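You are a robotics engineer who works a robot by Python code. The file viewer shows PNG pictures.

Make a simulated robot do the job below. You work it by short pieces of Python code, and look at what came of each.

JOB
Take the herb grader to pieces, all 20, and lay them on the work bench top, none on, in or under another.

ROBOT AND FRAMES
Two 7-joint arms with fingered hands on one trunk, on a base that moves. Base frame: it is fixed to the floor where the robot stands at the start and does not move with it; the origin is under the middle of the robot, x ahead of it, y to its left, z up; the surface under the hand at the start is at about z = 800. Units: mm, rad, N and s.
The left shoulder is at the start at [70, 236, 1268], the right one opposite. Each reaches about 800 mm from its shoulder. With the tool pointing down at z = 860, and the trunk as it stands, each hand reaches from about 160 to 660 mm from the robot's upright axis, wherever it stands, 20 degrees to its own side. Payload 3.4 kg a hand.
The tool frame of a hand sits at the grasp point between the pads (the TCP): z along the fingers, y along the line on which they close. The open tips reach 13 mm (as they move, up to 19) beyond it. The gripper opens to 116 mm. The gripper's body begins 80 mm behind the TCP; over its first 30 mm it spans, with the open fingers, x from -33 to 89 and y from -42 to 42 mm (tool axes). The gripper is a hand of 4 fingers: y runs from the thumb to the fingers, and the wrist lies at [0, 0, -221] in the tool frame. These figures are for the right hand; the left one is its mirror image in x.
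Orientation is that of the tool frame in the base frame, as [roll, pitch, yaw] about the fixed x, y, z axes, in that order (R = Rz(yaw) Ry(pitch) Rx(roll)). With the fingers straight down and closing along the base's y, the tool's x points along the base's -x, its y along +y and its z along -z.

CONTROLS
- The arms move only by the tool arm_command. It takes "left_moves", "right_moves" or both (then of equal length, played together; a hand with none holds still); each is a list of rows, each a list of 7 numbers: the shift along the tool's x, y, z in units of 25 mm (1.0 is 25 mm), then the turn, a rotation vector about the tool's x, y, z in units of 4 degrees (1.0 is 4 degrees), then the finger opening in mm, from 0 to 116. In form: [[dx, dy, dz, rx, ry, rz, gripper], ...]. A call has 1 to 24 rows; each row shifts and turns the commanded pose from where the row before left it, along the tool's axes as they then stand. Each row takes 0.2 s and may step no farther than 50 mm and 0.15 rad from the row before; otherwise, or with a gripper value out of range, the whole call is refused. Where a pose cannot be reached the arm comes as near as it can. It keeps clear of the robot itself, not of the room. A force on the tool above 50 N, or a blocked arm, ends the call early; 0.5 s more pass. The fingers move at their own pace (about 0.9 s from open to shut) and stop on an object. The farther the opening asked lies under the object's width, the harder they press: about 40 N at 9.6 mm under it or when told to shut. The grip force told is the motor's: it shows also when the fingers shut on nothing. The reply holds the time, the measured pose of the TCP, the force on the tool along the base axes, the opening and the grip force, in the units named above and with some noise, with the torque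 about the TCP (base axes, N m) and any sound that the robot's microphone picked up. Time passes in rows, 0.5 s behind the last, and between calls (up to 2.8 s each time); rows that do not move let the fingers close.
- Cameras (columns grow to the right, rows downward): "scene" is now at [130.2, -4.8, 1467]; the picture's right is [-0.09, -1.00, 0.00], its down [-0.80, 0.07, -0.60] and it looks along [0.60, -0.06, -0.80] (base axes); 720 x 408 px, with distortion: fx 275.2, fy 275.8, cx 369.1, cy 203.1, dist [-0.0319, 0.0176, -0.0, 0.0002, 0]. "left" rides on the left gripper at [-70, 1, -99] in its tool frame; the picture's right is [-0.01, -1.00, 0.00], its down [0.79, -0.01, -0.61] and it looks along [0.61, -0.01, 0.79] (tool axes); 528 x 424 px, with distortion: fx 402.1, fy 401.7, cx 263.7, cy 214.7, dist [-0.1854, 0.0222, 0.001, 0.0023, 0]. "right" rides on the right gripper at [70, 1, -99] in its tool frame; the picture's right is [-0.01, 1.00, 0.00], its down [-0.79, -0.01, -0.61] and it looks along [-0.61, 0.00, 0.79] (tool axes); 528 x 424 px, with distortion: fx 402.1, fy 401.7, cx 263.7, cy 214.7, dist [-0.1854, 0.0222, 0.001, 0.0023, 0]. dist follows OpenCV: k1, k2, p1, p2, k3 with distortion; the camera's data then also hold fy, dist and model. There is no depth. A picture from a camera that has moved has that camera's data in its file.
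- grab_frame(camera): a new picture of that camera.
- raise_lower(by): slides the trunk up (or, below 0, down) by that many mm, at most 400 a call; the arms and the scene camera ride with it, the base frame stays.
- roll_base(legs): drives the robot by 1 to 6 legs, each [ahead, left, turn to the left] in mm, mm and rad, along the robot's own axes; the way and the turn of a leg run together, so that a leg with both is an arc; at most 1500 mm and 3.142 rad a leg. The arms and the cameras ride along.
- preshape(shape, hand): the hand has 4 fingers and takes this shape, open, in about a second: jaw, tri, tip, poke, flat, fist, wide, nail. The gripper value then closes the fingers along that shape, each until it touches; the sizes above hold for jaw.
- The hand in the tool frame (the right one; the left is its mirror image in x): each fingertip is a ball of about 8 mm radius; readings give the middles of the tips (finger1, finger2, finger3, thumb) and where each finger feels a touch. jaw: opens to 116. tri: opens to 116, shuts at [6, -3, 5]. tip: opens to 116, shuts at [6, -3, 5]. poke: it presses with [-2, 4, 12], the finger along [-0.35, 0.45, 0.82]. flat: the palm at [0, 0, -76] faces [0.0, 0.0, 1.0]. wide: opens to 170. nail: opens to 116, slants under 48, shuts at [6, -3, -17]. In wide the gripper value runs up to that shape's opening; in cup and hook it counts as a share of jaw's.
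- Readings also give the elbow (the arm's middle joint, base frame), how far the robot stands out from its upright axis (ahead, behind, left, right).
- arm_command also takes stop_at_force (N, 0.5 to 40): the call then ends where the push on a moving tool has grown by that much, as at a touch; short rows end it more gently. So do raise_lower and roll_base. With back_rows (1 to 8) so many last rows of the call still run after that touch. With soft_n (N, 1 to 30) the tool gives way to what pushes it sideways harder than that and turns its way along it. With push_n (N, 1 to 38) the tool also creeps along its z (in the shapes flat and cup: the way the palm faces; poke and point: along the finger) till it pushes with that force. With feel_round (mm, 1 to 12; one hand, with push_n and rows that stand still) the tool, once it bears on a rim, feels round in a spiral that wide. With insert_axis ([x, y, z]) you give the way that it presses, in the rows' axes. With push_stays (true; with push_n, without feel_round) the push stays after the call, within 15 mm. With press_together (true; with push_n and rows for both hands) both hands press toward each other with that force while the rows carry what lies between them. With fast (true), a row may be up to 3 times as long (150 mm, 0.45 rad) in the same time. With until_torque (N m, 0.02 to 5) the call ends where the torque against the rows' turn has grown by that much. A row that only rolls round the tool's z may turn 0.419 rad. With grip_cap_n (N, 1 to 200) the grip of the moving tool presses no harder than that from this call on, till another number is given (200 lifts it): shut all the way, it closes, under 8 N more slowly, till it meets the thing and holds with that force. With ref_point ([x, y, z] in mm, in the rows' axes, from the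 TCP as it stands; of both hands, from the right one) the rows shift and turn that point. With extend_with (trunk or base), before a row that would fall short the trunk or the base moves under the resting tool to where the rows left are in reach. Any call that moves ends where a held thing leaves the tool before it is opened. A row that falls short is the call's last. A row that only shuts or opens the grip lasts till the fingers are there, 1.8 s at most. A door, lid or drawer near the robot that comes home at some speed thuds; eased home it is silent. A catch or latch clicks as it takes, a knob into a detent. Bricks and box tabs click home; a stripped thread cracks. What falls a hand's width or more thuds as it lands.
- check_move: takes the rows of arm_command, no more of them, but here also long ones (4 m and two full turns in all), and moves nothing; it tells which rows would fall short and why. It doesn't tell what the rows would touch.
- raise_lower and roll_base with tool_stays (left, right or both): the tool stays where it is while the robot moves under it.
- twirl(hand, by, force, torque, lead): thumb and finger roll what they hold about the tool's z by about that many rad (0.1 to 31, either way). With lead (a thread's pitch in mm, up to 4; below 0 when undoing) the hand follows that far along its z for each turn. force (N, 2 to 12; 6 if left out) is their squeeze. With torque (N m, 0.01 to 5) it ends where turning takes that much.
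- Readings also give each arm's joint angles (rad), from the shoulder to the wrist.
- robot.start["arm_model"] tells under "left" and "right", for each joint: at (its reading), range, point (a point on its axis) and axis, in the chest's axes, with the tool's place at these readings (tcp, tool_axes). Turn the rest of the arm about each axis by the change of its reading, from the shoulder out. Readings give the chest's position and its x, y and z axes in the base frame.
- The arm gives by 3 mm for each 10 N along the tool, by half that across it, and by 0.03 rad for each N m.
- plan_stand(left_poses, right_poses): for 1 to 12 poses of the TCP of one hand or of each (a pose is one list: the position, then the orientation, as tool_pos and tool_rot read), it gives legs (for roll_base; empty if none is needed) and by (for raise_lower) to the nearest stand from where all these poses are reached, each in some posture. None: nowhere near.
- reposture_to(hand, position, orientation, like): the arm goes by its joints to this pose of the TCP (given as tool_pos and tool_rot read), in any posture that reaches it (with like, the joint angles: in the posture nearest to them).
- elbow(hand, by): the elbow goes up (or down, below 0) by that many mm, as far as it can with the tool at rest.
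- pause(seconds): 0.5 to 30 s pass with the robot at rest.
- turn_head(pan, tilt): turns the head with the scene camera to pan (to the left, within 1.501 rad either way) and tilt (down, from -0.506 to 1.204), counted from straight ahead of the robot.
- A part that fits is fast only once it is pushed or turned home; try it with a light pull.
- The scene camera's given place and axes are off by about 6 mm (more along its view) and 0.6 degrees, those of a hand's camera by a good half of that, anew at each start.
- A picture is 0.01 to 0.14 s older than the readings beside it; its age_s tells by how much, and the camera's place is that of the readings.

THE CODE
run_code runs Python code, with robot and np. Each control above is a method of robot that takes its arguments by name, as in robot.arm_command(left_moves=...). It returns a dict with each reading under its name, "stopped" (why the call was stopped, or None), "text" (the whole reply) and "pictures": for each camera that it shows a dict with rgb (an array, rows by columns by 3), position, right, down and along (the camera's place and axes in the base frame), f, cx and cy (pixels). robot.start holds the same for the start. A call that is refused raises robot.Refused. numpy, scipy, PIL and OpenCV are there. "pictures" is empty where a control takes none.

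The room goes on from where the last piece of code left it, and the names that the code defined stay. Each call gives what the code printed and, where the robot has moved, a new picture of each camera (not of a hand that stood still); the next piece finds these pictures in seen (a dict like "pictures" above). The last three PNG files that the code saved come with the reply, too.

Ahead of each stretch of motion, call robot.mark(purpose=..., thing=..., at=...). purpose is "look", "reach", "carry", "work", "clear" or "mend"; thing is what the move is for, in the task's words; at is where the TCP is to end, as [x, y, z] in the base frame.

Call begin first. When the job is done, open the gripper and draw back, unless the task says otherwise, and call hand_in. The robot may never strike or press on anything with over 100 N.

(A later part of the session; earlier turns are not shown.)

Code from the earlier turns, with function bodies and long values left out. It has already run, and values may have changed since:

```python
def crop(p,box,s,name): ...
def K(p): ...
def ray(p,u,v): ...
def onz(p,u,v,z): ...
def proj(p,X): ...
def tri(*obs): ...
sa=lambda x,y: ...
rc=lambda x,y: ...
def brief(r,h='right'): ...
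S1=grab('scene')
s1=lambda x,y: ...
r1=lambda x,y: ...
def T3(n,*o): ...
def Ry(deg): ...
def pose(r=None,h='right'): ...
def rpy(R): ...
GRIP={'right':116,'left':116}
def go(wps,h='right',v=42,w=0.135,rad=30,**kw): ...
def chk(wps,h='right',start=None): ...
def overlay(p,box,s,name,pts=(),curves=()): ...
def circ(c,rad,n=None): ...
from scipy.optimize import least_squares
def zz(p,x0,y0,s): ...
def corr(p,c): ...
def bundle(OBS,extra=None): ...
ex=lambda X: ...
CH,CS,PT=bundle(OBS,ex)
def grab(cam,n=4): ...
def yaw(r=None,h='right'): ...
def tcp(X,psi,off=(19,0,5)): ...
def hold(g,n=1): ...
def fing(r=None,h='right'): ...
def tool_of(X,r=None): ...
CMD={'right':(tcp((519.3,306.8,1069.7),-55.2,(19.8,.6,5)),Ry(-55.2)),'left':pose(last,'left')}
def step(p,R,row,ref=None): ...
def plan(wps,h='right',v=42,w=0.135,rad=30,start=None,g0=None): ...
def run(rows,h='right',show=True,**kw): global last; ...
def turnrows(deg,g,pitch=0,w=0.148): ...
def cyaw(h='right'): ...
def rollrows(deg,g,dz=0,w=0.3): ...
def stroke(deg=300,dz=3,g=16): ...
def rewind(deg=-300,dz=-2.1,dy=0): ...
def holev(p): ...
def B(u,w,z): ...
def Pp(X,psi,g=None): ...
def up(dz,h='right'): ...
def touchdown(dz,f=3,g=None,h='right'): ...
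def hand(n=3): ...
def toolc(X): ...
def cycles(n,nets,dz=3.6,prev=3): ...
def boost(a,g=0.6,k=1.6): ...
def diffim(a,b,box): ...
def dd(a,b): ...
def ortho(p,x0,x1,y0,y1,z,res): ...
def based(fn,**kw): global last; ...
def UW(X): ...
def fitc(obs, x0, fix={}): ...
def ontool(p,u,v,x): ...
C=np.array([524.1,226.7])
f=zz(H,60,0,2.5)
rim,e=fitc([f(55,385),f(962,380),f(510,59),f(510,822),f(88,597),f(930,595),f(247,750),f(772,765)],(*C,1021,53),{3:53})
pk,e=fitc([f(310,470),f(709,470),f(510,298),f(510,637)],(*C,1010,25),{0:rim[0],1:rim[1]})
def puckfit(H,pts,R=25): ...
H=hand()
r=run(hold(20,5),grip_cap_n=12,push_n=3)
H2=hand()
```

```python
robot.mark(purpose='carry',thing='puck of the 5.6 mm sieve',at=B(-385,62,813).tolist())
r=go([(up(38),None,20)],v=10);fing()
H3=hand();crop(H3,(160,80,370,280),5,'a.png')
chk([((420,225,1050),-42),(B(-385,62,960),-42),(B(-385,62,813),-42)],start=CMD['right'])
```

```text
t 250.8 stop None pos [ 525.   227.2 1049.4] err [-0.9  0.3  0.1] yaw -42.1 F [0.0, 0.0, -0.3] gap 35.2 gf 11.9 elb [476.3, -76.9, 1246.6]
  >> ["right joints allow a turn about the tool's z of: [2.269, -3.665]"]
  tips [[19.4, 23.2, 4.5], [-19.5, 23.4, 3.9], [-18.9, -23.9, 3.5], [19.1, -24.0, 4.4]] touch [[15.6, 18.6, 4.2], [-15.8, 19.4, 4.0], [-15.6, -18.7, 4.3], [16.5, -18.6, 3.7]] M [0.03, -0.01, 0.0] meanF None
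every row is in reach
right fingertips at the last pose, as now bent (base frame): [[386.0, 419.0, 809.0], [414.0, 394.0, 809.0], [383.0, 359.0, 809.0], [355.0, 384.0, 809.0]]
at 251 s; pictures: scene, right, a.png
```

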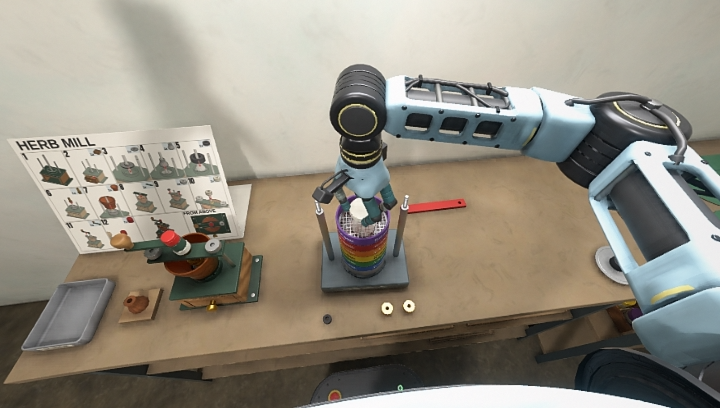

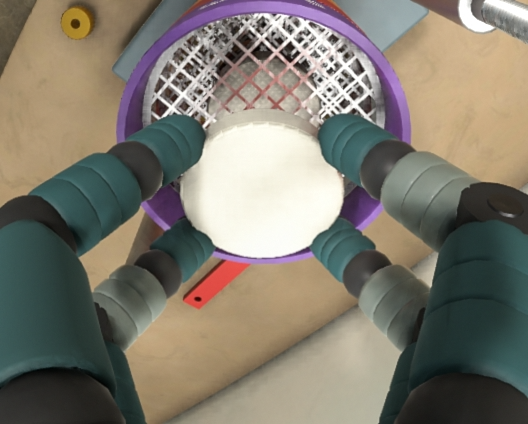

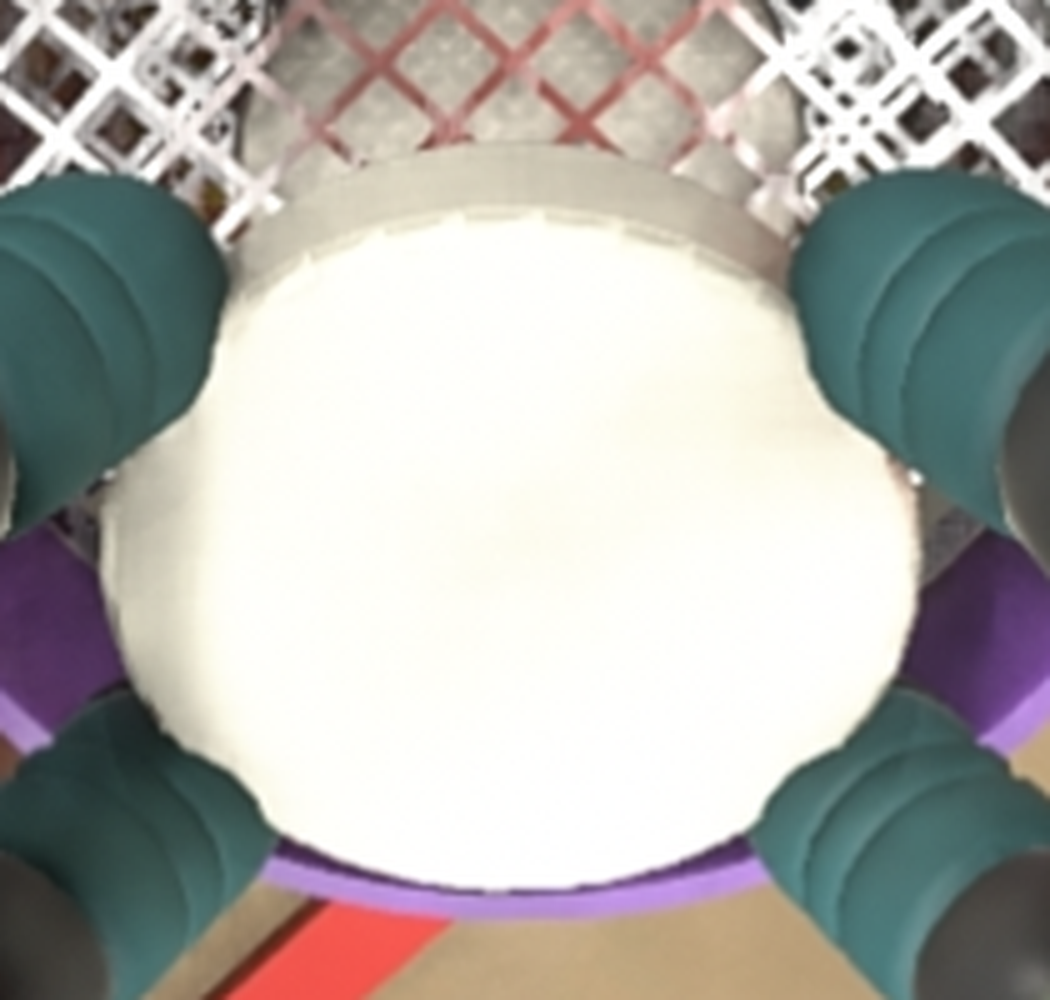

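```python
r=go([((418,235,1050),-42,20),(B(-385,62,900),-42,20),(B(-385,62,821),-42,20)],rad=45,v=30)
if not r['stopped']:
    r=touchdown(16,2.5);fing()
    if r['stopped']:
        robot.mark(purpose='clear',thing='puck of the 5.6 mm sieve',at=up(60).tolist())
        r=run(hold(52,2),show=False)
        robot.mark(purpose='reach',thing='5.6 mm sieve',at=[*C,1013])
        r=go([(up(70),None,56),(B(-330,70,1110),-42,100),((*C,1125),-42,116),((*C,1065),-42,116)],rad=45)
        H=hand();S=grab('scene');fing()
        overlay(H,(60,0,468,330),3,'a.png',[],[circ((*C,1020),53),circ((*C,998),50)])
        crop(S,(240,130,460,350),5,'b.png')
```

```text
t 254.3 stop None pos [384.3 388.1 821.2] err [-2.1 -1.7  0.2] yaw -42.1 F [1.0, -0.5, -0.2] gap 35.2 gf 11.8 elb [416.0, 98.6, 1140.0]
  >> ["right joints allow a turn about the tool's z of: [2.269, -3.84]"]
  CMD reset; diff [ 0.1 -1.4  7.6]
t 255.6 stop stopped in row 4 (right hand): the force on the tool changed by as much as was asked; the commanded pose now lies on the row's line, as far along as the tool got pos [386.2 388.1 812.6] err [ 0.1 -1.4  7.6] yaw -42.1 F [-0.7, 0.2, 0.4] gap 35.3 gf 12.2 elb [416.2, 101.5, 1138.7]
  >> ["right joints allow a turn about the tool's z of: [2.269, -3.84]", "stopped in row 4 (right hand): the force on the tool changed by as much as was asked; the commanded pose now lies on the row's line, as far along as the tool got"]
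  tips [[19.4, 23.2, 4.5], [-19.5, 23.4, 3.9], [-19.3, -23.6, 3.4], [19.9, -23.9, 3.7]] touch [[15.0, 18.6, 4.1], [-16.4, 18.7, 3.6], [-15.8, -18.8, 3.9], [15.5, -18.7, 3.5]] M [-0.01, 0.0, 0.01] meanF None
  >> ["right joints allow a turn about the tool's z of: [2.269, -3.84]"]
t 260.3 stop None pos [ 524.7  229.1 1066.3] err [0.6 2.4 1.3] yaw -41.7 F [-0.9, -0.1, -0.4] gap 116.4 gf 0.0 elb [480.5, -73.3, 1260.4]
  >> ["right joints allow a turn about the tool's z of: [2.269, -3.665]"]
  tips [[19.6, 67.0, 4.9], [-18.7, 65.2, 5.2], [-19.4, -64.9, 5.4], [18.6, -65.7, 5.6]] touch None M [0.01, 0.0, -0.01] meanF None
at 260 s; pictures: scene, right, a.png, b.png
```

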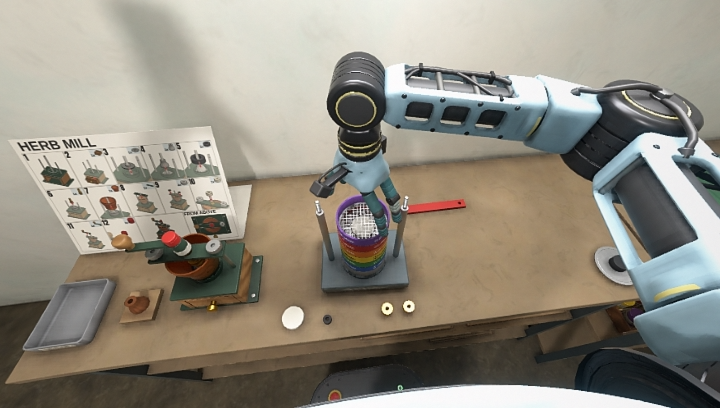

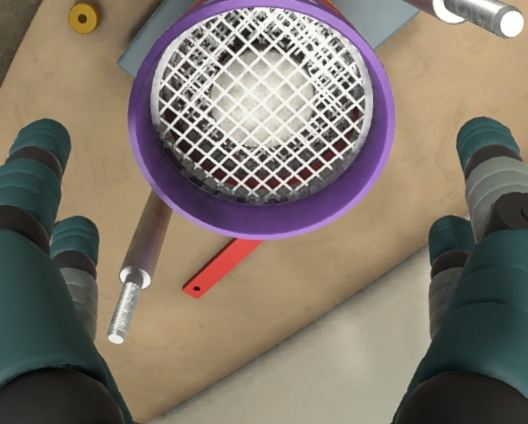

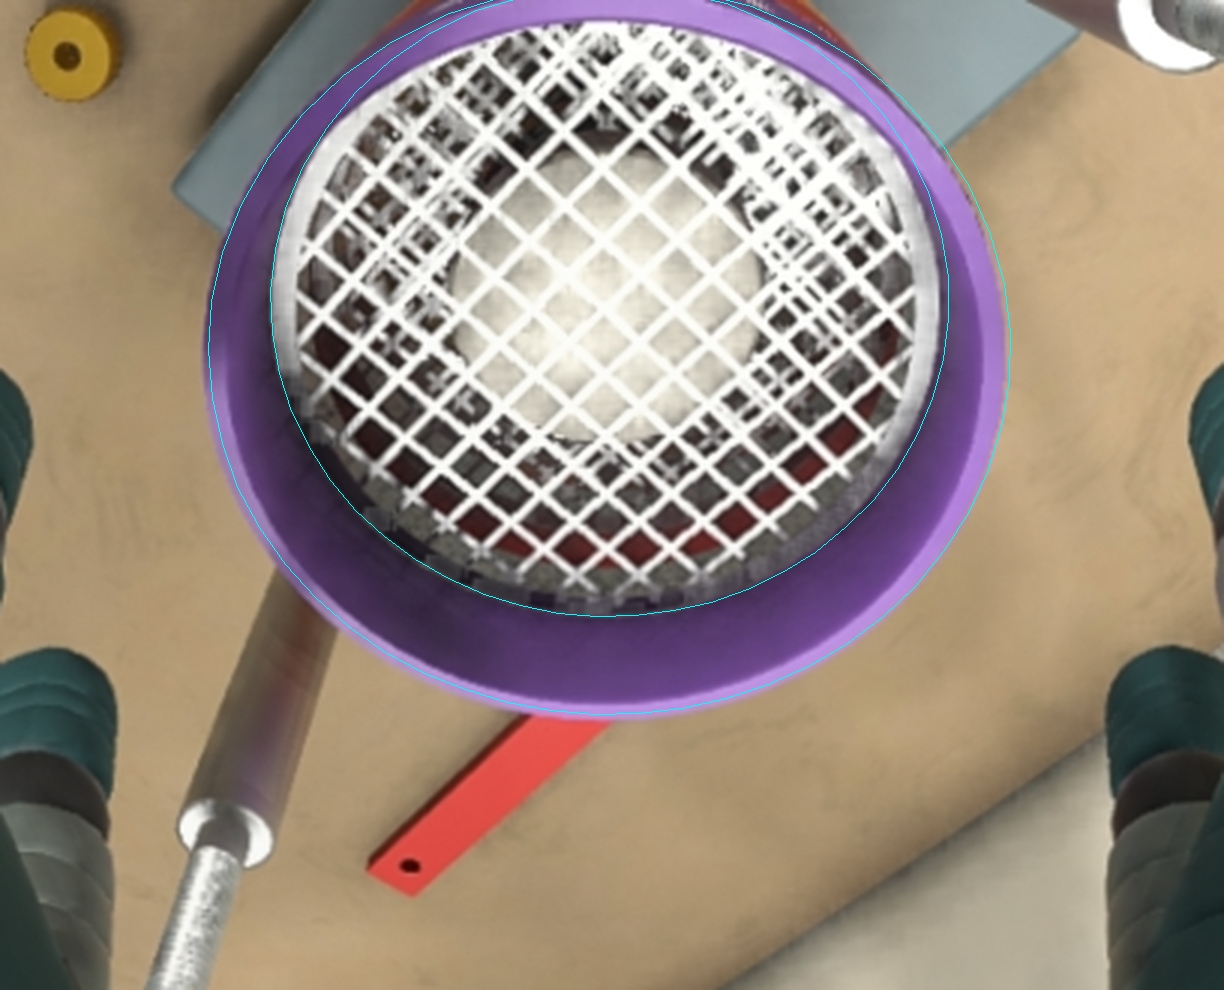

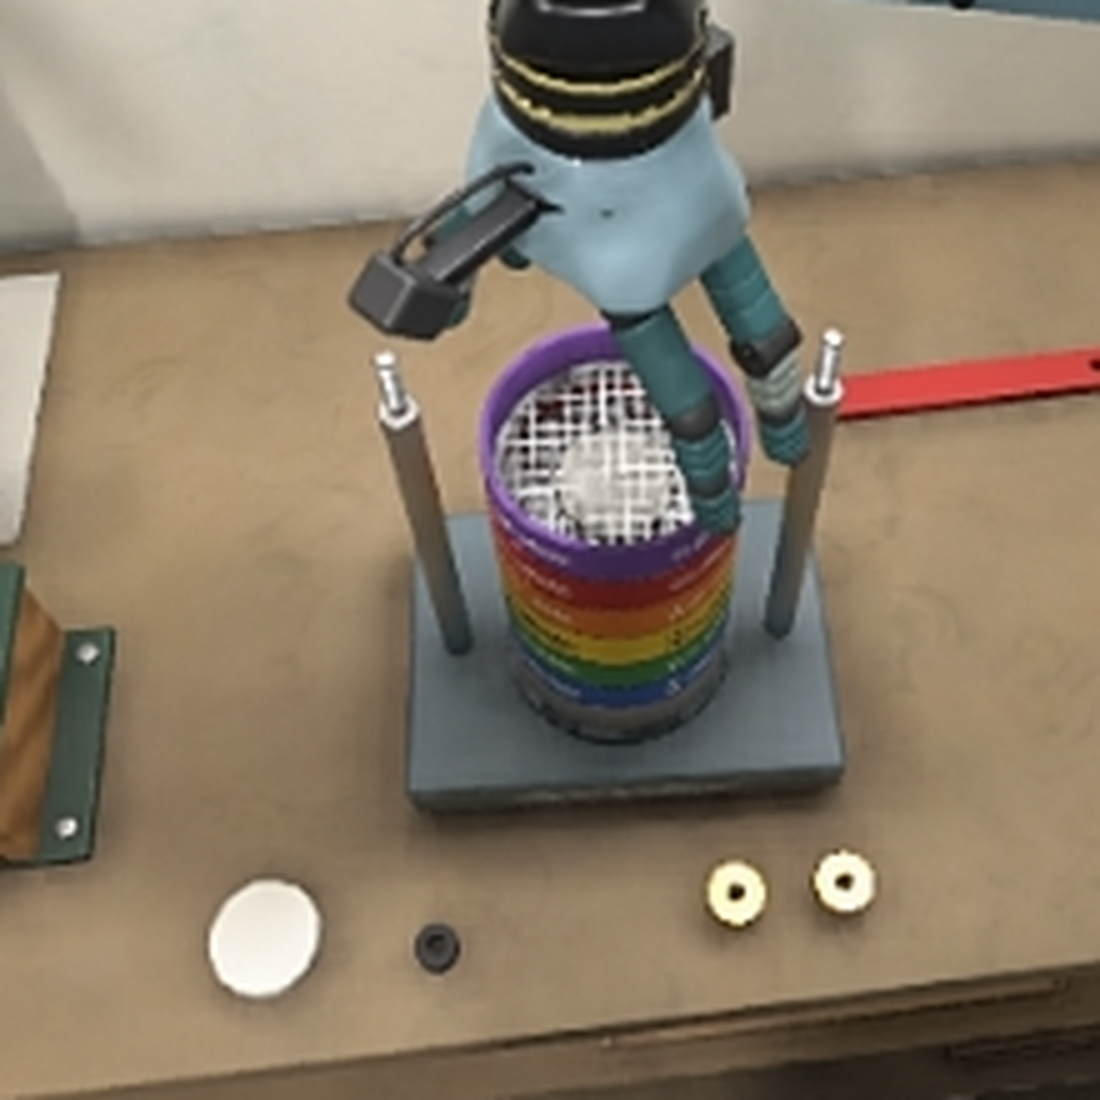

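```python
S1c=corr(S1,CS);s=zz(S1c,295,145,8)
zs=[]
for y in (462,522,575,628,676,720,762,815):
    o,d=ray(*s(520,y));t=least_squares(lambda t:np.linalg.norm((o+d*t[0])[:2]-C)-53,[300]).x[0];zs.append((o+d*t)[2])
print(np.array(zs),np.diff(zs))
r=go([((*C,1014.5),-42,116)],v=22)
r=run(hold(84,4),grip_cap_n=16);fing()
robot.mark(purpose='carry',thing='5.6 mm sieve',at=B(319,78,822).tolist())
r=go([(up(20),None,84)],v=6,stop_at_force=10);fing()
H=hand();S=grab('scene');crop(H,(0,0,528,424),2,'a.png');crop(S,(290,130,440,310),6,'b.png')
```

```text
[1022.2  995.4  969.9  942.4  915.6  889.3  862.4  825.8] [-26.8 -25.5 -27.5 -26.8 -26.3 -26.9 -36.6]
t 261.7 stop None pos [ 525.   227.7 1014.6] err [0.9 1.  0.1] yaw -41.7 F [-1.4, 0.2, -0.1] gap 116.4 gf 0.0 elb [478.4, -73.7, 1239.6]
  >> ["right joints allow a turn about the tool's z of: [2.269, -3.665]"]
t 263.2 stop None pos [ 524.9  227.9 1014.7] err [0.7 1.1 0.2] yaw -41.7 F [0.6, 0.1, 0.5] gap 97.1 gf 16.2 elb [478.4, -73.7, 1239.6]
  >> ["right joints allow a turn about the tool's z of: [2.269, -3.665]"]
  tips [[18.8, 54.6, 6.3], [-19.3, 54.4, 6.6], [-19.4, -54.7, 5.9], [19.6, -53.8, 5.4]] touch [[16.4, 48.7, -0.2], [-15.6, 50.7, 0.0], [-16.2, -50.3, -0.1], [16.3, -49.1, 0.2]] M [0.01, -0.04, -0.01] meanF [0.3, 0.28, 0.1]
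t 264.8 stop None pos [ 524.9  227.8 1034.6] err [0.6 0.8 0.1] yaw -41.7 F [-0.2, -1.1, -0.6] gap 97.1 gf 16.1 elb [475.6, -73.9, 1251.4]
  >> ["right joints allow a turn about the tool's z of: [2.269, -3.665]"]
  tips [[18.8, 54.6, 6.3], [-19.3, 54.4, 6.6], [-19.4, -54.7, 5.9], [19.6, -53.8, 5.4]] touch [[15.7, 48.8, -0.4], [-15.6, 49.5, -0.6], [-16.2, -50.7, 0.0], [15.4, -49.3, -0.4]] M [-0.02, -0.02, -0.01] meanF None
at 265 s; pictures: scene, right, a.png, b.png
```

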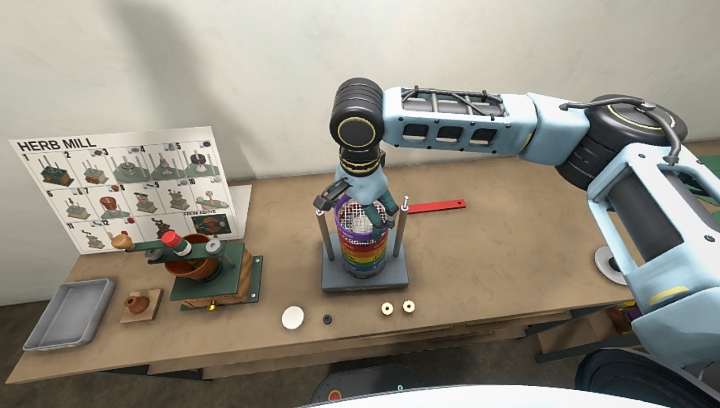

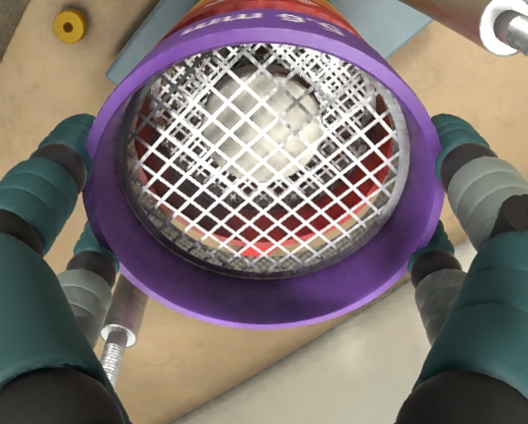

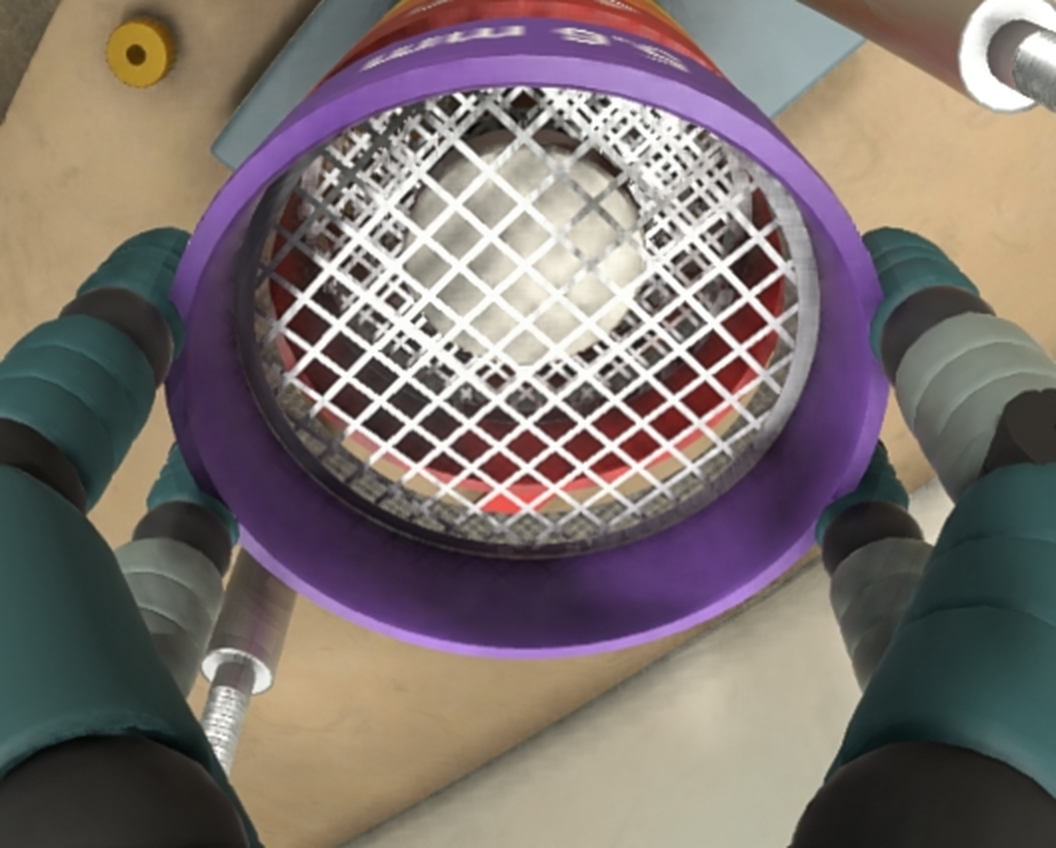

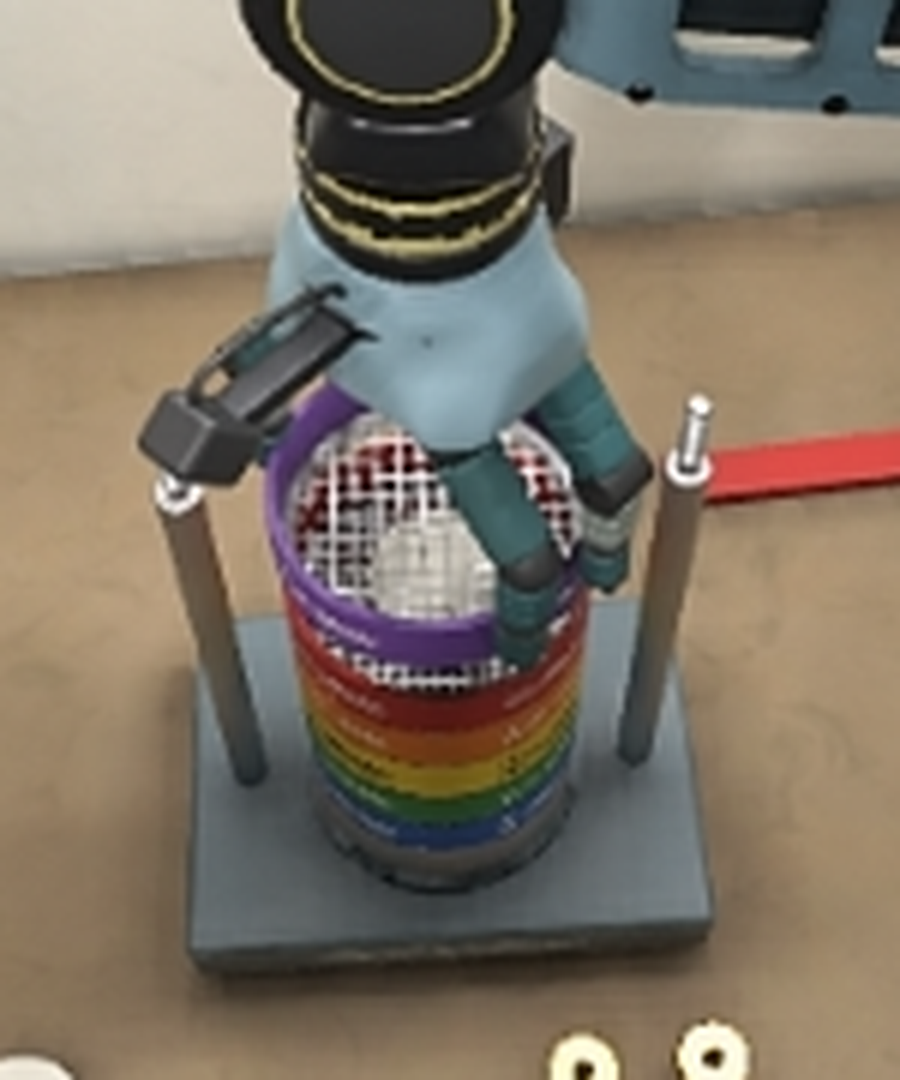

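```python
def carry_disc(u,w,zpre,g=84,v=40,psi=-82.5):
    r=go([((*C,1135),-42,g),(B(min(u,-10),150,1135),-58,g),(B(u,w,min(zpre+110,1000)),psi,g),(B(u,w,zpre),psi,g)],rad=55,v=v)
    if r['stopped']: return False
    r=touchdown(22,3);fing();return bool(r['stopped'])
def to_stack(name,rimz,g=116,dz=45):
    robot.mark(purpose='reach',thing=name,at=[*C,rimz-6])
    p=CMD['right'][0];u,w=UW(p)
    r=go([(up(80),None,max(GRIP['right'],60) if GRIP['right']<100 else g),(B(min(u,-10),150,1125),-58,g),((*C,1125),-42,g),((*C,rimz+dz),-42,g)],rad=50)
    H=hand();overlay(H,(60,0,468,330),3,'a.png',[],[circ((*C,rimz),53),circ((*C,rimz-11.3),25)]);return H
if carry_disc(319,78,834):
    robot.mark(purpose='clear',thing='5.6 mm sieve',at=up(60).tolist())
    r=run(hold(113,2),show=False)
    H=to_stack('4 mm sieve',994.5)
```

```text
t 270.6 stop None pos [ 493.6 -303.5  832.2] err [-0.2  2.6 -1.8] yaw -82.5 F [0.6, -0.2, -1.2] gap 96.1 gf 15.8 elb [258.7, -297.2, 1251.3]
  >> ["right joints allow a turn about the tool's z of: [2.967, -2.967]"]
  CMD reset; diff [-0.6  1.3 18.3]
t 271.9 stop stopped in row 4 (right hand): the force on the tool changed by as much as was asked; the commanded pose now lies on the row's line, as far along as the tool got pos [ 493.2 -304.5  830. ] err [-0.6  1.3 18.3] yaw -82.5 F [-0.2, 0.9, -0.3] gap 96.1 gf 15.9 elb [260.0, -295.8, 1251.0]
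  >> ["right joints allow a turn about the tool's z of: [2.967, -2.967]", "stopped in row 4 (right hand): the force on the tool changed by as much as was asked; the commanded pose now lies on the row's line, as far along as the tool got"]
  tips [[18.8, 54.6, 6.3], [-18.5, 54.1, 6.1], [-18.5, -53.5, 5.7], [18.8, -53.0, 5.2]] touch [[15.6, 49.3, 2.1], [-15.5, 49.8, 1.3], [-15.8, -49.2, 2.1], [15.8, -47.7, 1.7]] M [0.04, 0.0, -0.02] meanF None
  >> ["right joints allow a turn about the tool's z of: [2.967, -2.967]"]
t 278.4 stop None pos [ 522.9  227.1 1037.7] err [-1.2  0.4 -1.8] yaw -41.8 F [-0.3, 0.0, 0.5] gap 115.4 gf 0.0 elb [478.0, -74.5, 1244.1]
  >> ["right joints allow a turn about the tool's z of: [2.269, -3.665]"]
at 278 s; pictures: scene, right, a.png
```

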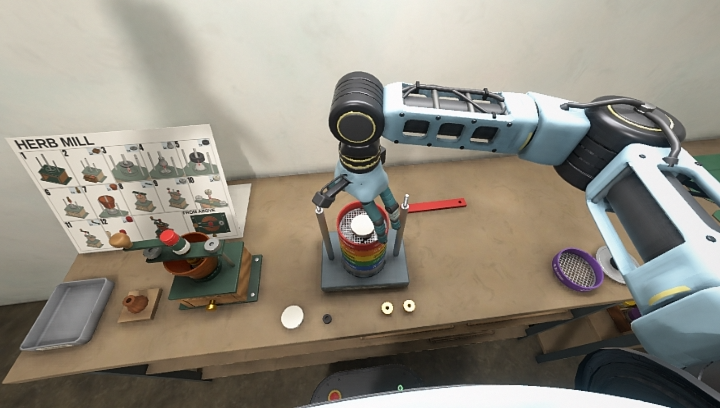

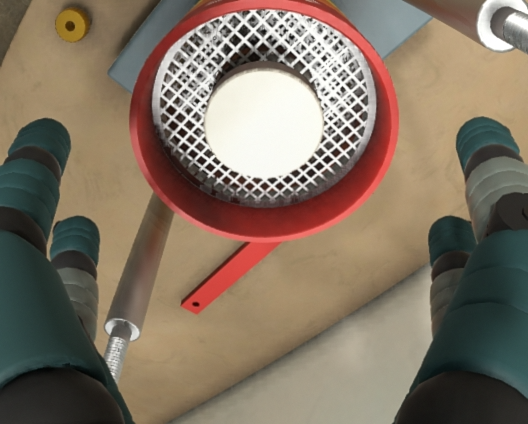

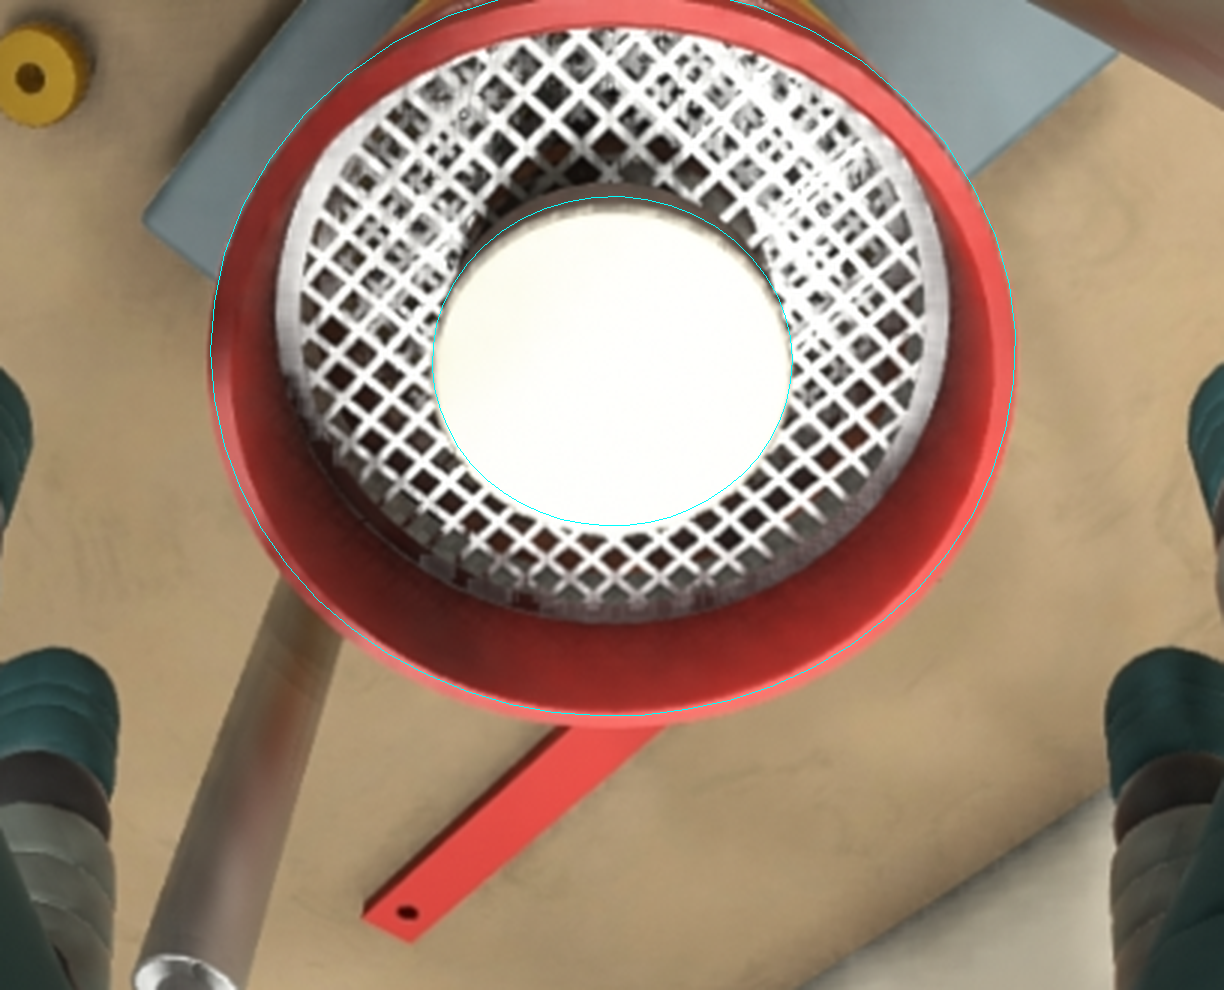

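```python
def take_disc(name,rimz,dest,dz=-6.5):
    r=go([((*C,rimz+dz),-42,116)],v=22)
    if r['stopped']: return False
    r=run(hold(84,4),grip_cap_n=16);fing()
    if not r.get('right_touch') or not all(r['right_touch']): return False
    robot.mark(purpose='carry',thing=name,at=dest.tolist())
    r=go([(up(14),None,84)],v=6,stop_at_force=10)
    return not r['stopped'] and r['right_wrist_force'][2]>-3
C=np.array([524.6,226.4])
if take_disc('4 mm sieve',994.5,B(201,78,827)):
    if carry_disc(201,78,837):
        H=hand();p=CMD['right'][0]
        overlay(H,(60,0,468,350),3,'a.png',[],[circ((*p[:2],p[2]+6),53),circ((*p[:2],p[2]-5.3),25)])
```

```text
t 279.7 stop None pos [524.8 226.2 987.5] err [ 0.2 -0.2 -0.5] yaw -41.8 F [0.8, -0.1, 0.2] gap 115.4 gf 0.1 elb [476.7, -76.7, 1219.4]
  >> ["right joints allow a turn about the tool's z of: [2.443, -3.665]"]
t 281.3 stop None pos [524.9 226.2 987.6] err [ 0.3 -0.2 -0.3] yaw -41.7 F [0.6, -0.3, 0.5] gap 95.6 gf 16.2 elb [476.7, -76.7, 1219.4]
  >> ["right joints allow a turn about the tool's z of: [2.443, -3.665]"]
  tips [[19.2, 54.9, 6.3], [-19.4, 54.1, 4.5], [-19.5, -54.4, 5.9], [19.1, -54.1, 4.7]] touch [[16.3, 49.6, 0.5], [-16.7, 48.5, -0.9], [-16.2, -48.1, -0.5], [17.1, -50.0, -1.3]] M [-0.01, -0.04, -0.01] meanF [0.12, 0.16, 0.16]
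t 282.5 stop None pos [525.2 224.6 999.8] err [ 0.5 -1.7 -2.1] yaw -41.8 F [0.0, 0.6, -2.3] gap 95.6 gf 16.0 elb [476.4, -76.9, 1227.7]
  >> ["right joints allow a turn about the tool's z of: [2.269, -3.665]"]
t 287.9 stop None pos [ 477.9 -187.   835.3] err [-0.6  2.2 -1.7] yaw -82.5 F [0.9, -0.3, -0.1] gap 96.5 gf 15.6 elb [264.3, -295.0, 1245.3]
  >> ["right joints allow a turn about the tool's z of: [2.443, -3.316]"]
  CMD reset; diff [0.3 1.1 9.8]
t 289.5 stop stopped in row 5 (right hand): the force on the tool changed by as much as was asked; the commanded pose now lies on the row's line, as far along as the tool got pos [ 478.7 -187.7  824.5] err [0.3 1.1 9.8] yaw -82.5 F [-0.6, 0.7, 0.4] gap 96.5 gf 16.0 elb [270.0, -296.5, 1239.1]
  >> ["right joints allow a turn about the tool's z of: [2.443, -3.316]", "stopped in row 5 (right hand): the force on the tool changed by as much as was asked; the commanded pose now lies on the row's line, as far along as the tool got"]
  tips [[19.2, 54.9, 6.3], [-19.4, 54.1, 4.5], [-19.2, -53.3, 6.5], [19.2, -52.7, 4.7]] touch [[15.9, 49.6, -0.6], [-16.2, 50.3, -0.7], [-15.6, -49.9, -1.2], [16.4, -49.0, -0.3]] M [0.01, 0.01, 0.02] meanF None
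at 290 s; pictures: scene, right, a.png
```

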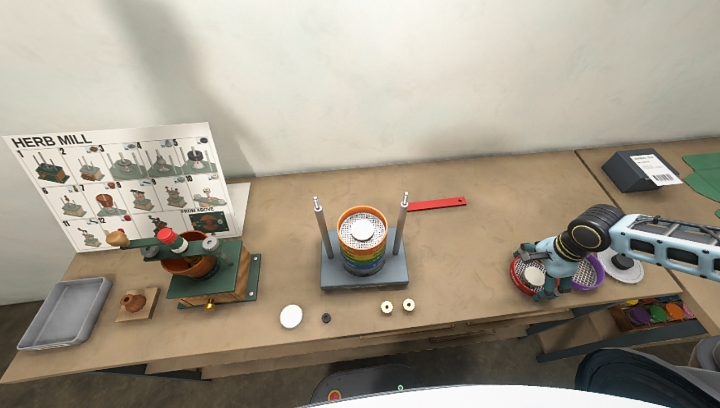

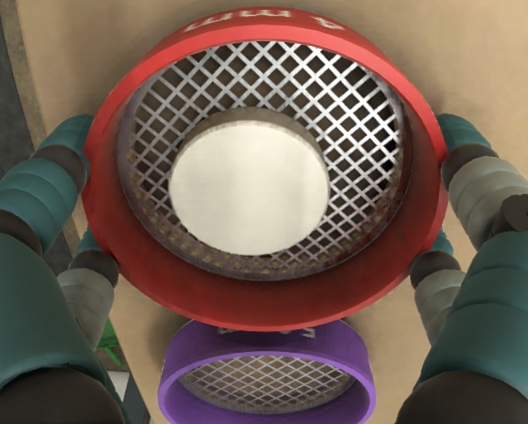

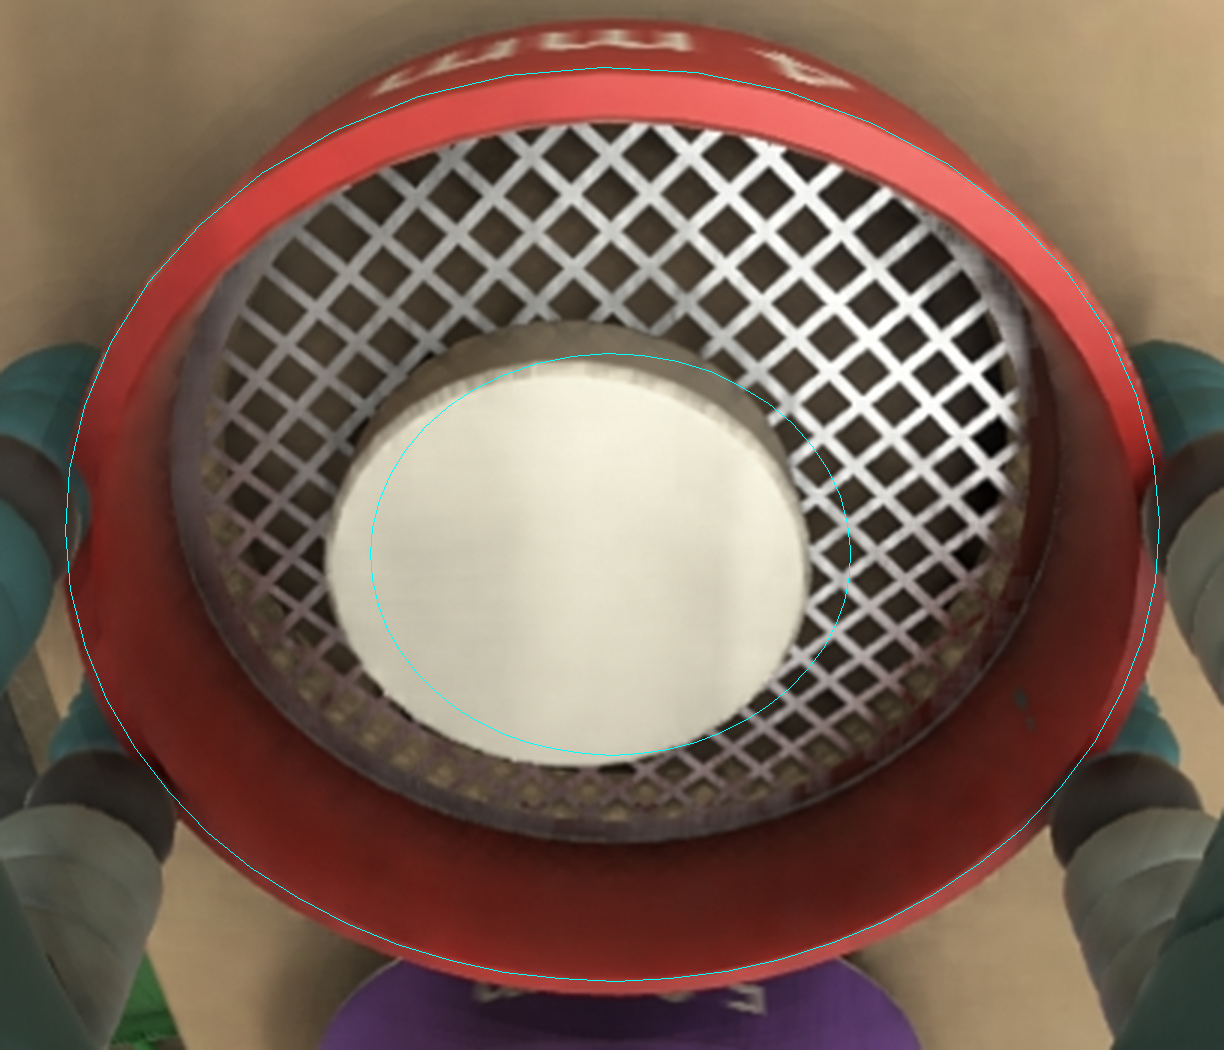

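```python
def over_puck(name):
    p=CMD['right'][0].copy()
    robot.mark(purpose='reach',thing=name,at=[*p[:2],822])
    rows=hold(112,2)+plan([(p+[0,0,30],None,112)],v=16,g0=112)
    up_=(p+[0,0,30],CMD['right'][1])
    rows+=plan([(p+[0,0,33],None,43)],v=.8,g0=112,start=up_)
    r=run(rows);return p
ps=over_puck('puck in the 4 mm sieve')
H=hand();overlay(H,(60,0,468,350),3,'a.png',[],[circ((*ps[:2],831),53),circ((*ps[:2],819.7),25)])
```

```text
t 295.4 stop None pos [ 476.9 -188.9  856.2] err [-1.8 -1.2 -1.3] yaw -82.5 F [0.3, -1.3, 0.5] gap 41.7 gf 0.1 elb [252.6, -298.8, 1254.2]
  >> ["right joints allow a turn about the tool's z of: [2.443, -3.316]"]
at 295 s; pictures: scene, right, a.png
```

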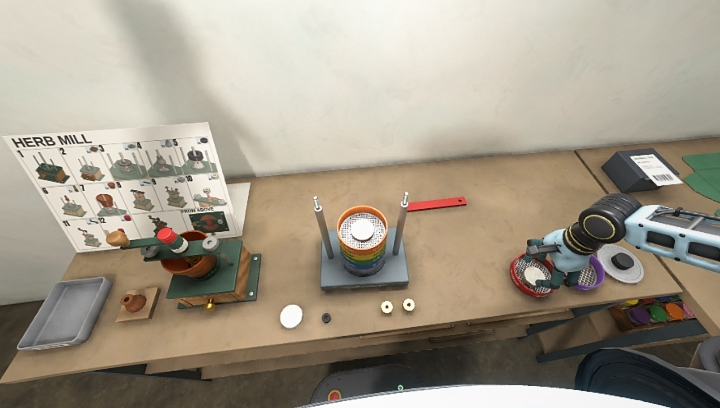

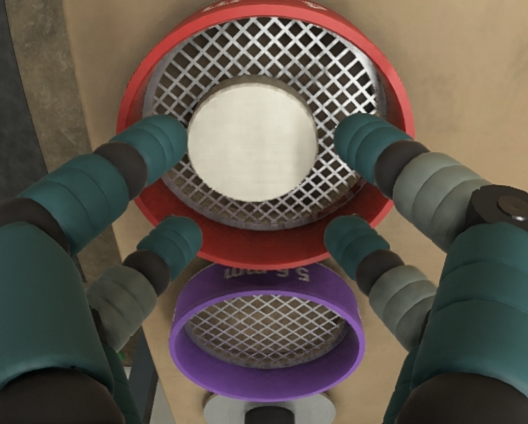

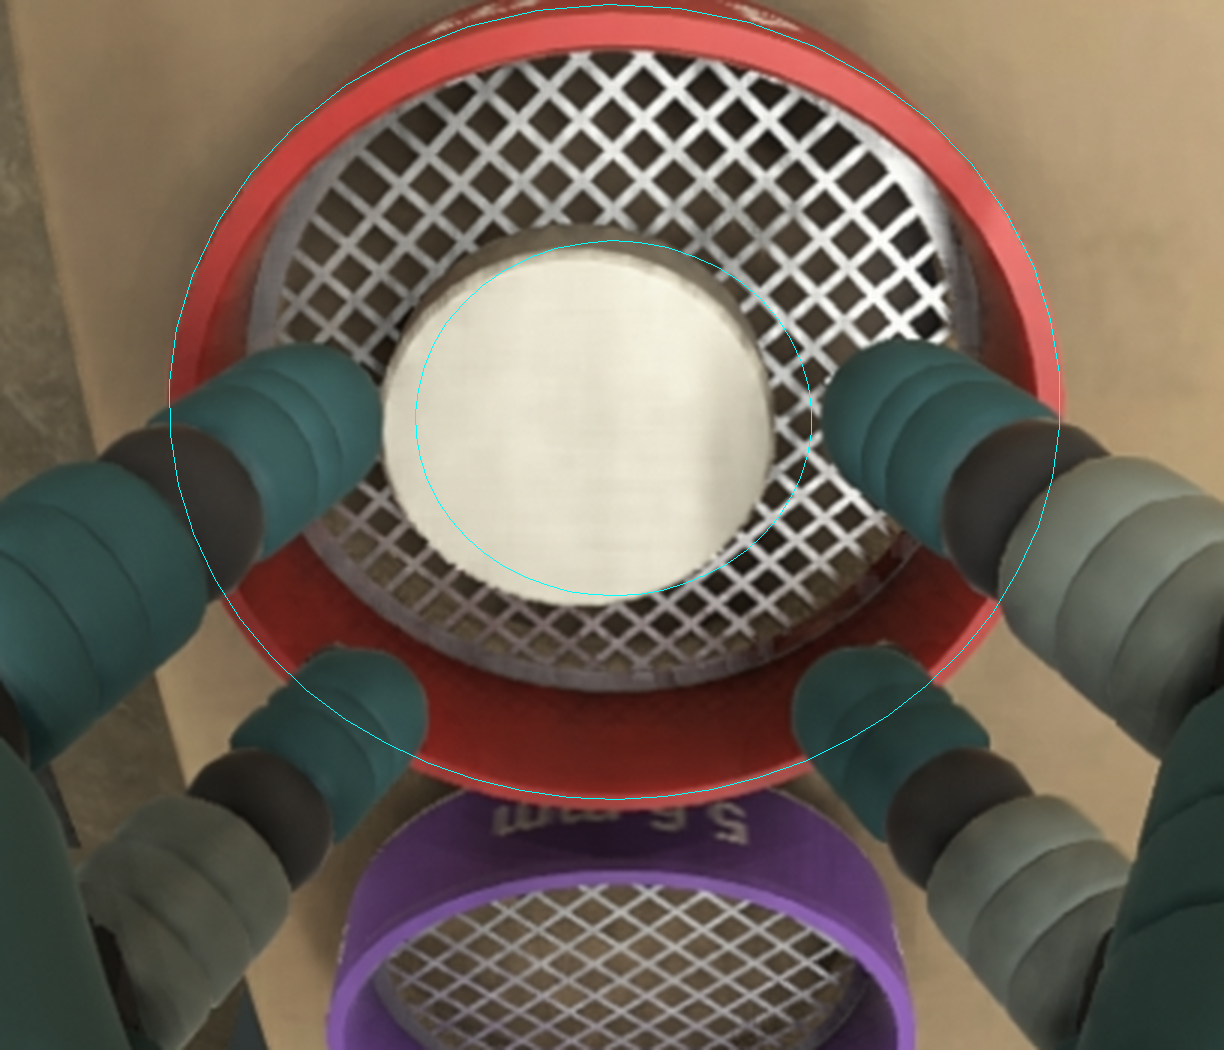

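```python
def locate(H,rimpts,puckpts,box=(60,0,3)):
    f=zz(H,*box);p=CMD['right'][0]
    rim,e=fitc([f(*q) for q in rimpts],(*p[:2],831,53),{3:53})
    pk,e2=fitc([f(*q) for q in puckpts],(*p[:2],820,25),{3:25,2:rim[2]-11.3})
    print('rim',rim,round(e,1),'puck',pk,round(e2,1),'off',pk[:2]-rim[:2]);return rim,pk
def grip_puck(rim,pk):
    off=pk[:2]-rim[:2];c=rim[:2];m=rim[2]-22;n=np.linalg.norm(off);k=min(.75,3.2/max(n,1e-3))
    r=go([((*(c+k*off),m+21),None,43)],v=12)
    r=go([((*(c+k*off),m+19),None,43),((*(c+.25*k*off),m+15.5),None,39)],v=2,rad=0,stop_at_force=5)
    r=run(hold(38 if r['stopped'] else 36,6),push_n=4,show=False)
    r=run(hold(20,5),grip_cap_n=12,push_n=3);fing()
    H=hand();crop(H,(60,0,468,350),2.5,'b.png');return r
rim,pk=locate(H,[(169,390),(1063,400),(615,12),(615,808)],[(381,430),(774,425),(578,249),(578,606)])
r=grip_puck(rim,pk)
```

```text
rim [ 478.8 -188.3  832.2   53. ] 0.1 puck [ 474.2 -189.   820.9   25. ] 0.3 off [-4.6 -0.7]
t 296.6 stop None pos [ 476.1 -190.2  830.3] err [ 0.4 -1.4 -0.9] yaw -82.5 F [-0.1, 0.0, -0.6] gap 42.6 gf 0.0 elb [268.9, -292.6, 1246.9]
  >> ["right joints allow a turn about the tool's z of: [2.443, -3.316]"]
t 298.3 stop None pos [ 476.4 -188.2  825. ] err [-1.7  0.2 -0.7] yaw -82.5 F [-0.5, -0.8, -0.2] gap 38.6 gf 0.0 elb [267.8, -295.8, 1244.2]
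  >> ["right joints allow a turn about the tool's z of: [2.443, -3.316]"]
  CMD reset; diff [ 0.4 -0.6 -3. ]
  >> ["right joints allow a turn about the tool's z of: [2.443, -3.316]"]
  CMD reset; diff [-1.4  1.2 -0.7]
t 302.1 stop None pos [ 476.8 -187.8  821.9] err [-1.4  1.2 -0.7] yaw -82.5 F [-0.9, -0.1, 2.5] gap 35.3 gf 12.6 elb [268.3, -291.0, 1244.8]
  >> ["right joints allow a turn about the tool's z of: [2.443, -3.316]"]
  tips [[18.9, 24.6, 4.4], [-18.6, 24.2, 3.4], [-19.6, -23.5, 3.8], [18.8, -23.2, 2.4]] touch [[16.1, 19.3, 4.1], [-15.9, 20.2, 5.3], [-15.8, -19.3, 4.0], [16.4, -18.4, 3.1]] M [-0.07, -0.04, 0.01] meanF [0.21, -0.32, 3.05]
at 302 s; pictures: scene, right, b.png
```

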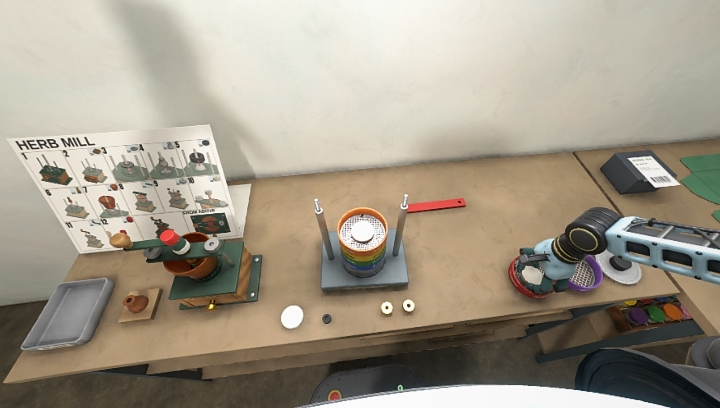

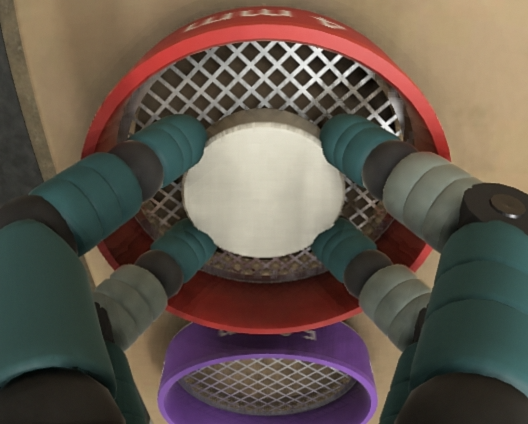

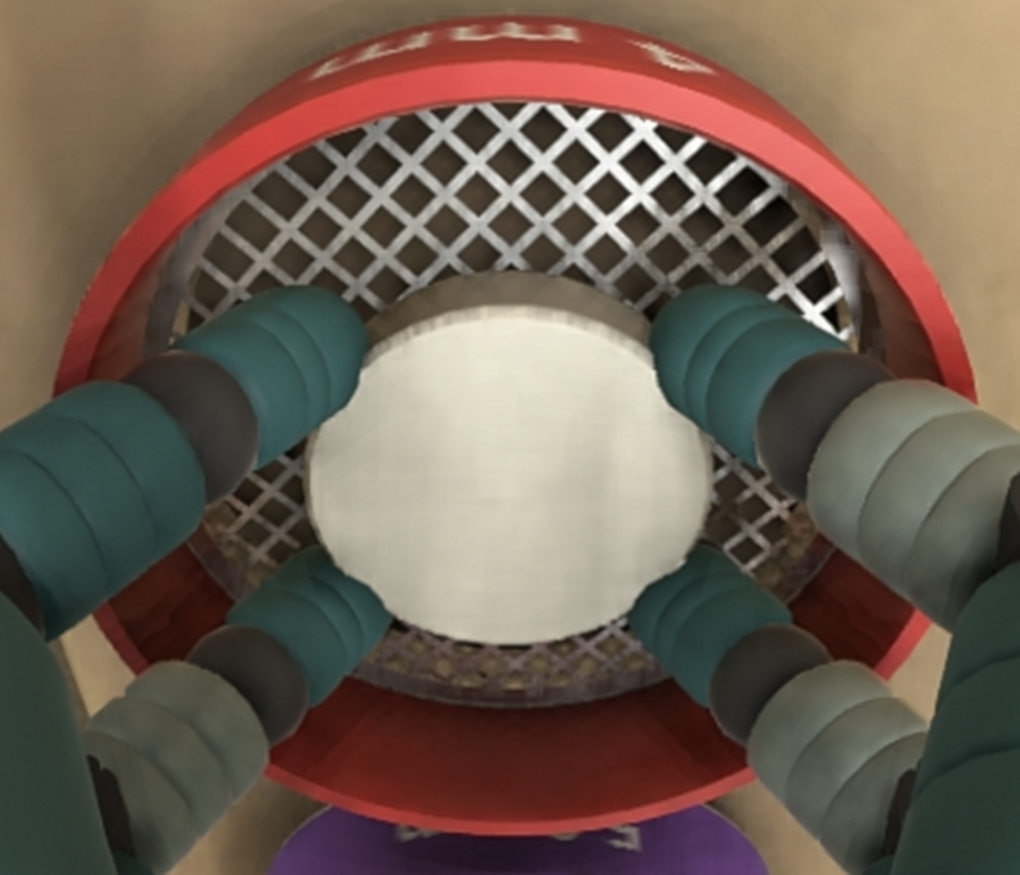

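```python
def carry_puck(name,u,w,via=(),psi=-82.5):
    robot.mark(purpose='carry',thing=name,at=B(u,w,813).tolist())
    p=CMD['right'][0]
    r=go([((*p[:2],868),None,20),*via,(B(u,w,868),psi,20),(B(u,w,820),psi,20)],rad=22,v=24)
    if r['stopped']: return False
    r=touchdown(16,2.5);fing()
    if not r['stopped']: return False
    robot.mark(purpose='clear',thing=name,at=up(60).tolist())
    r=run(hold(48,2),show=False);return True
if carry_puck('puck of the 4 mm sieve',362,192):
    H=to_stack('2.8 mm sieve',968.3)
```

```text
t 305.5 stop None pos [ 613.9 -335.3  817.3] err [ 1.5 -1.3 -2.7] yaw -82.4 F [-0.1, -1.2, 0.1] gap 34.3 gf 12.0 elb [360.9, -239.5, 1178.8]
  >> ["right joints allow a turn about the tool's z of: [3.316, -2.618]"]
  CMD reset; diff [ 0.2 -0.6  8.8]
t 306.7 stop stopped in row 3 (right hand): the force on the tool changed by as much as was asked; the commanded pose now lies on the row's line, as far along as the tool got pos [ 612.8 -334.8  812.4] err [ 0.2 -0.6  8.8] yaw -82.5 F [0.2, 0.1, -0.1] gap 34.5 gf 12.3 elb [360.8, -234.3, 1174.4]
  >> ["right joints allow a turn about the tool's z of: [3.316, -2.618]", "stopped in row 3 (right hand): the force on the tool changed by as much as was asked; the commanded pose now lies on the row's line, as far along as the tool got"]
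  tips [[18.9, 24.6, 4.4], [-19.5, 24.3, 3.7], [-19.6, -23.5, 3.8], [17.7, -23.1, 4.1]] touch [[16.4, 18.7, 4.2], [-16.2, 19.3, 4.2], [-15.9, -18.8, 3.6], [16.0, -19.2, 3.9]] M [-0.01, 0.0, 0.01] meanF None
  >> ["right joints allow a turn about the tool's z of: [3.316, -2.618]"]
t 313.5 stop None pos [ 525.8  226.5 1012.8] err [ 1.2  0.1 -0.5] yaw -42.0 F [0.1, 0.0, -0.2] gap 116.2 gf 0.1 elb [477.4, -77.0, 1231.0]
  >> ["right joints allow a turn about the tool's z of: [2.269, -3.665]"]
at 314 s; pictures: scene, right, a.png
```

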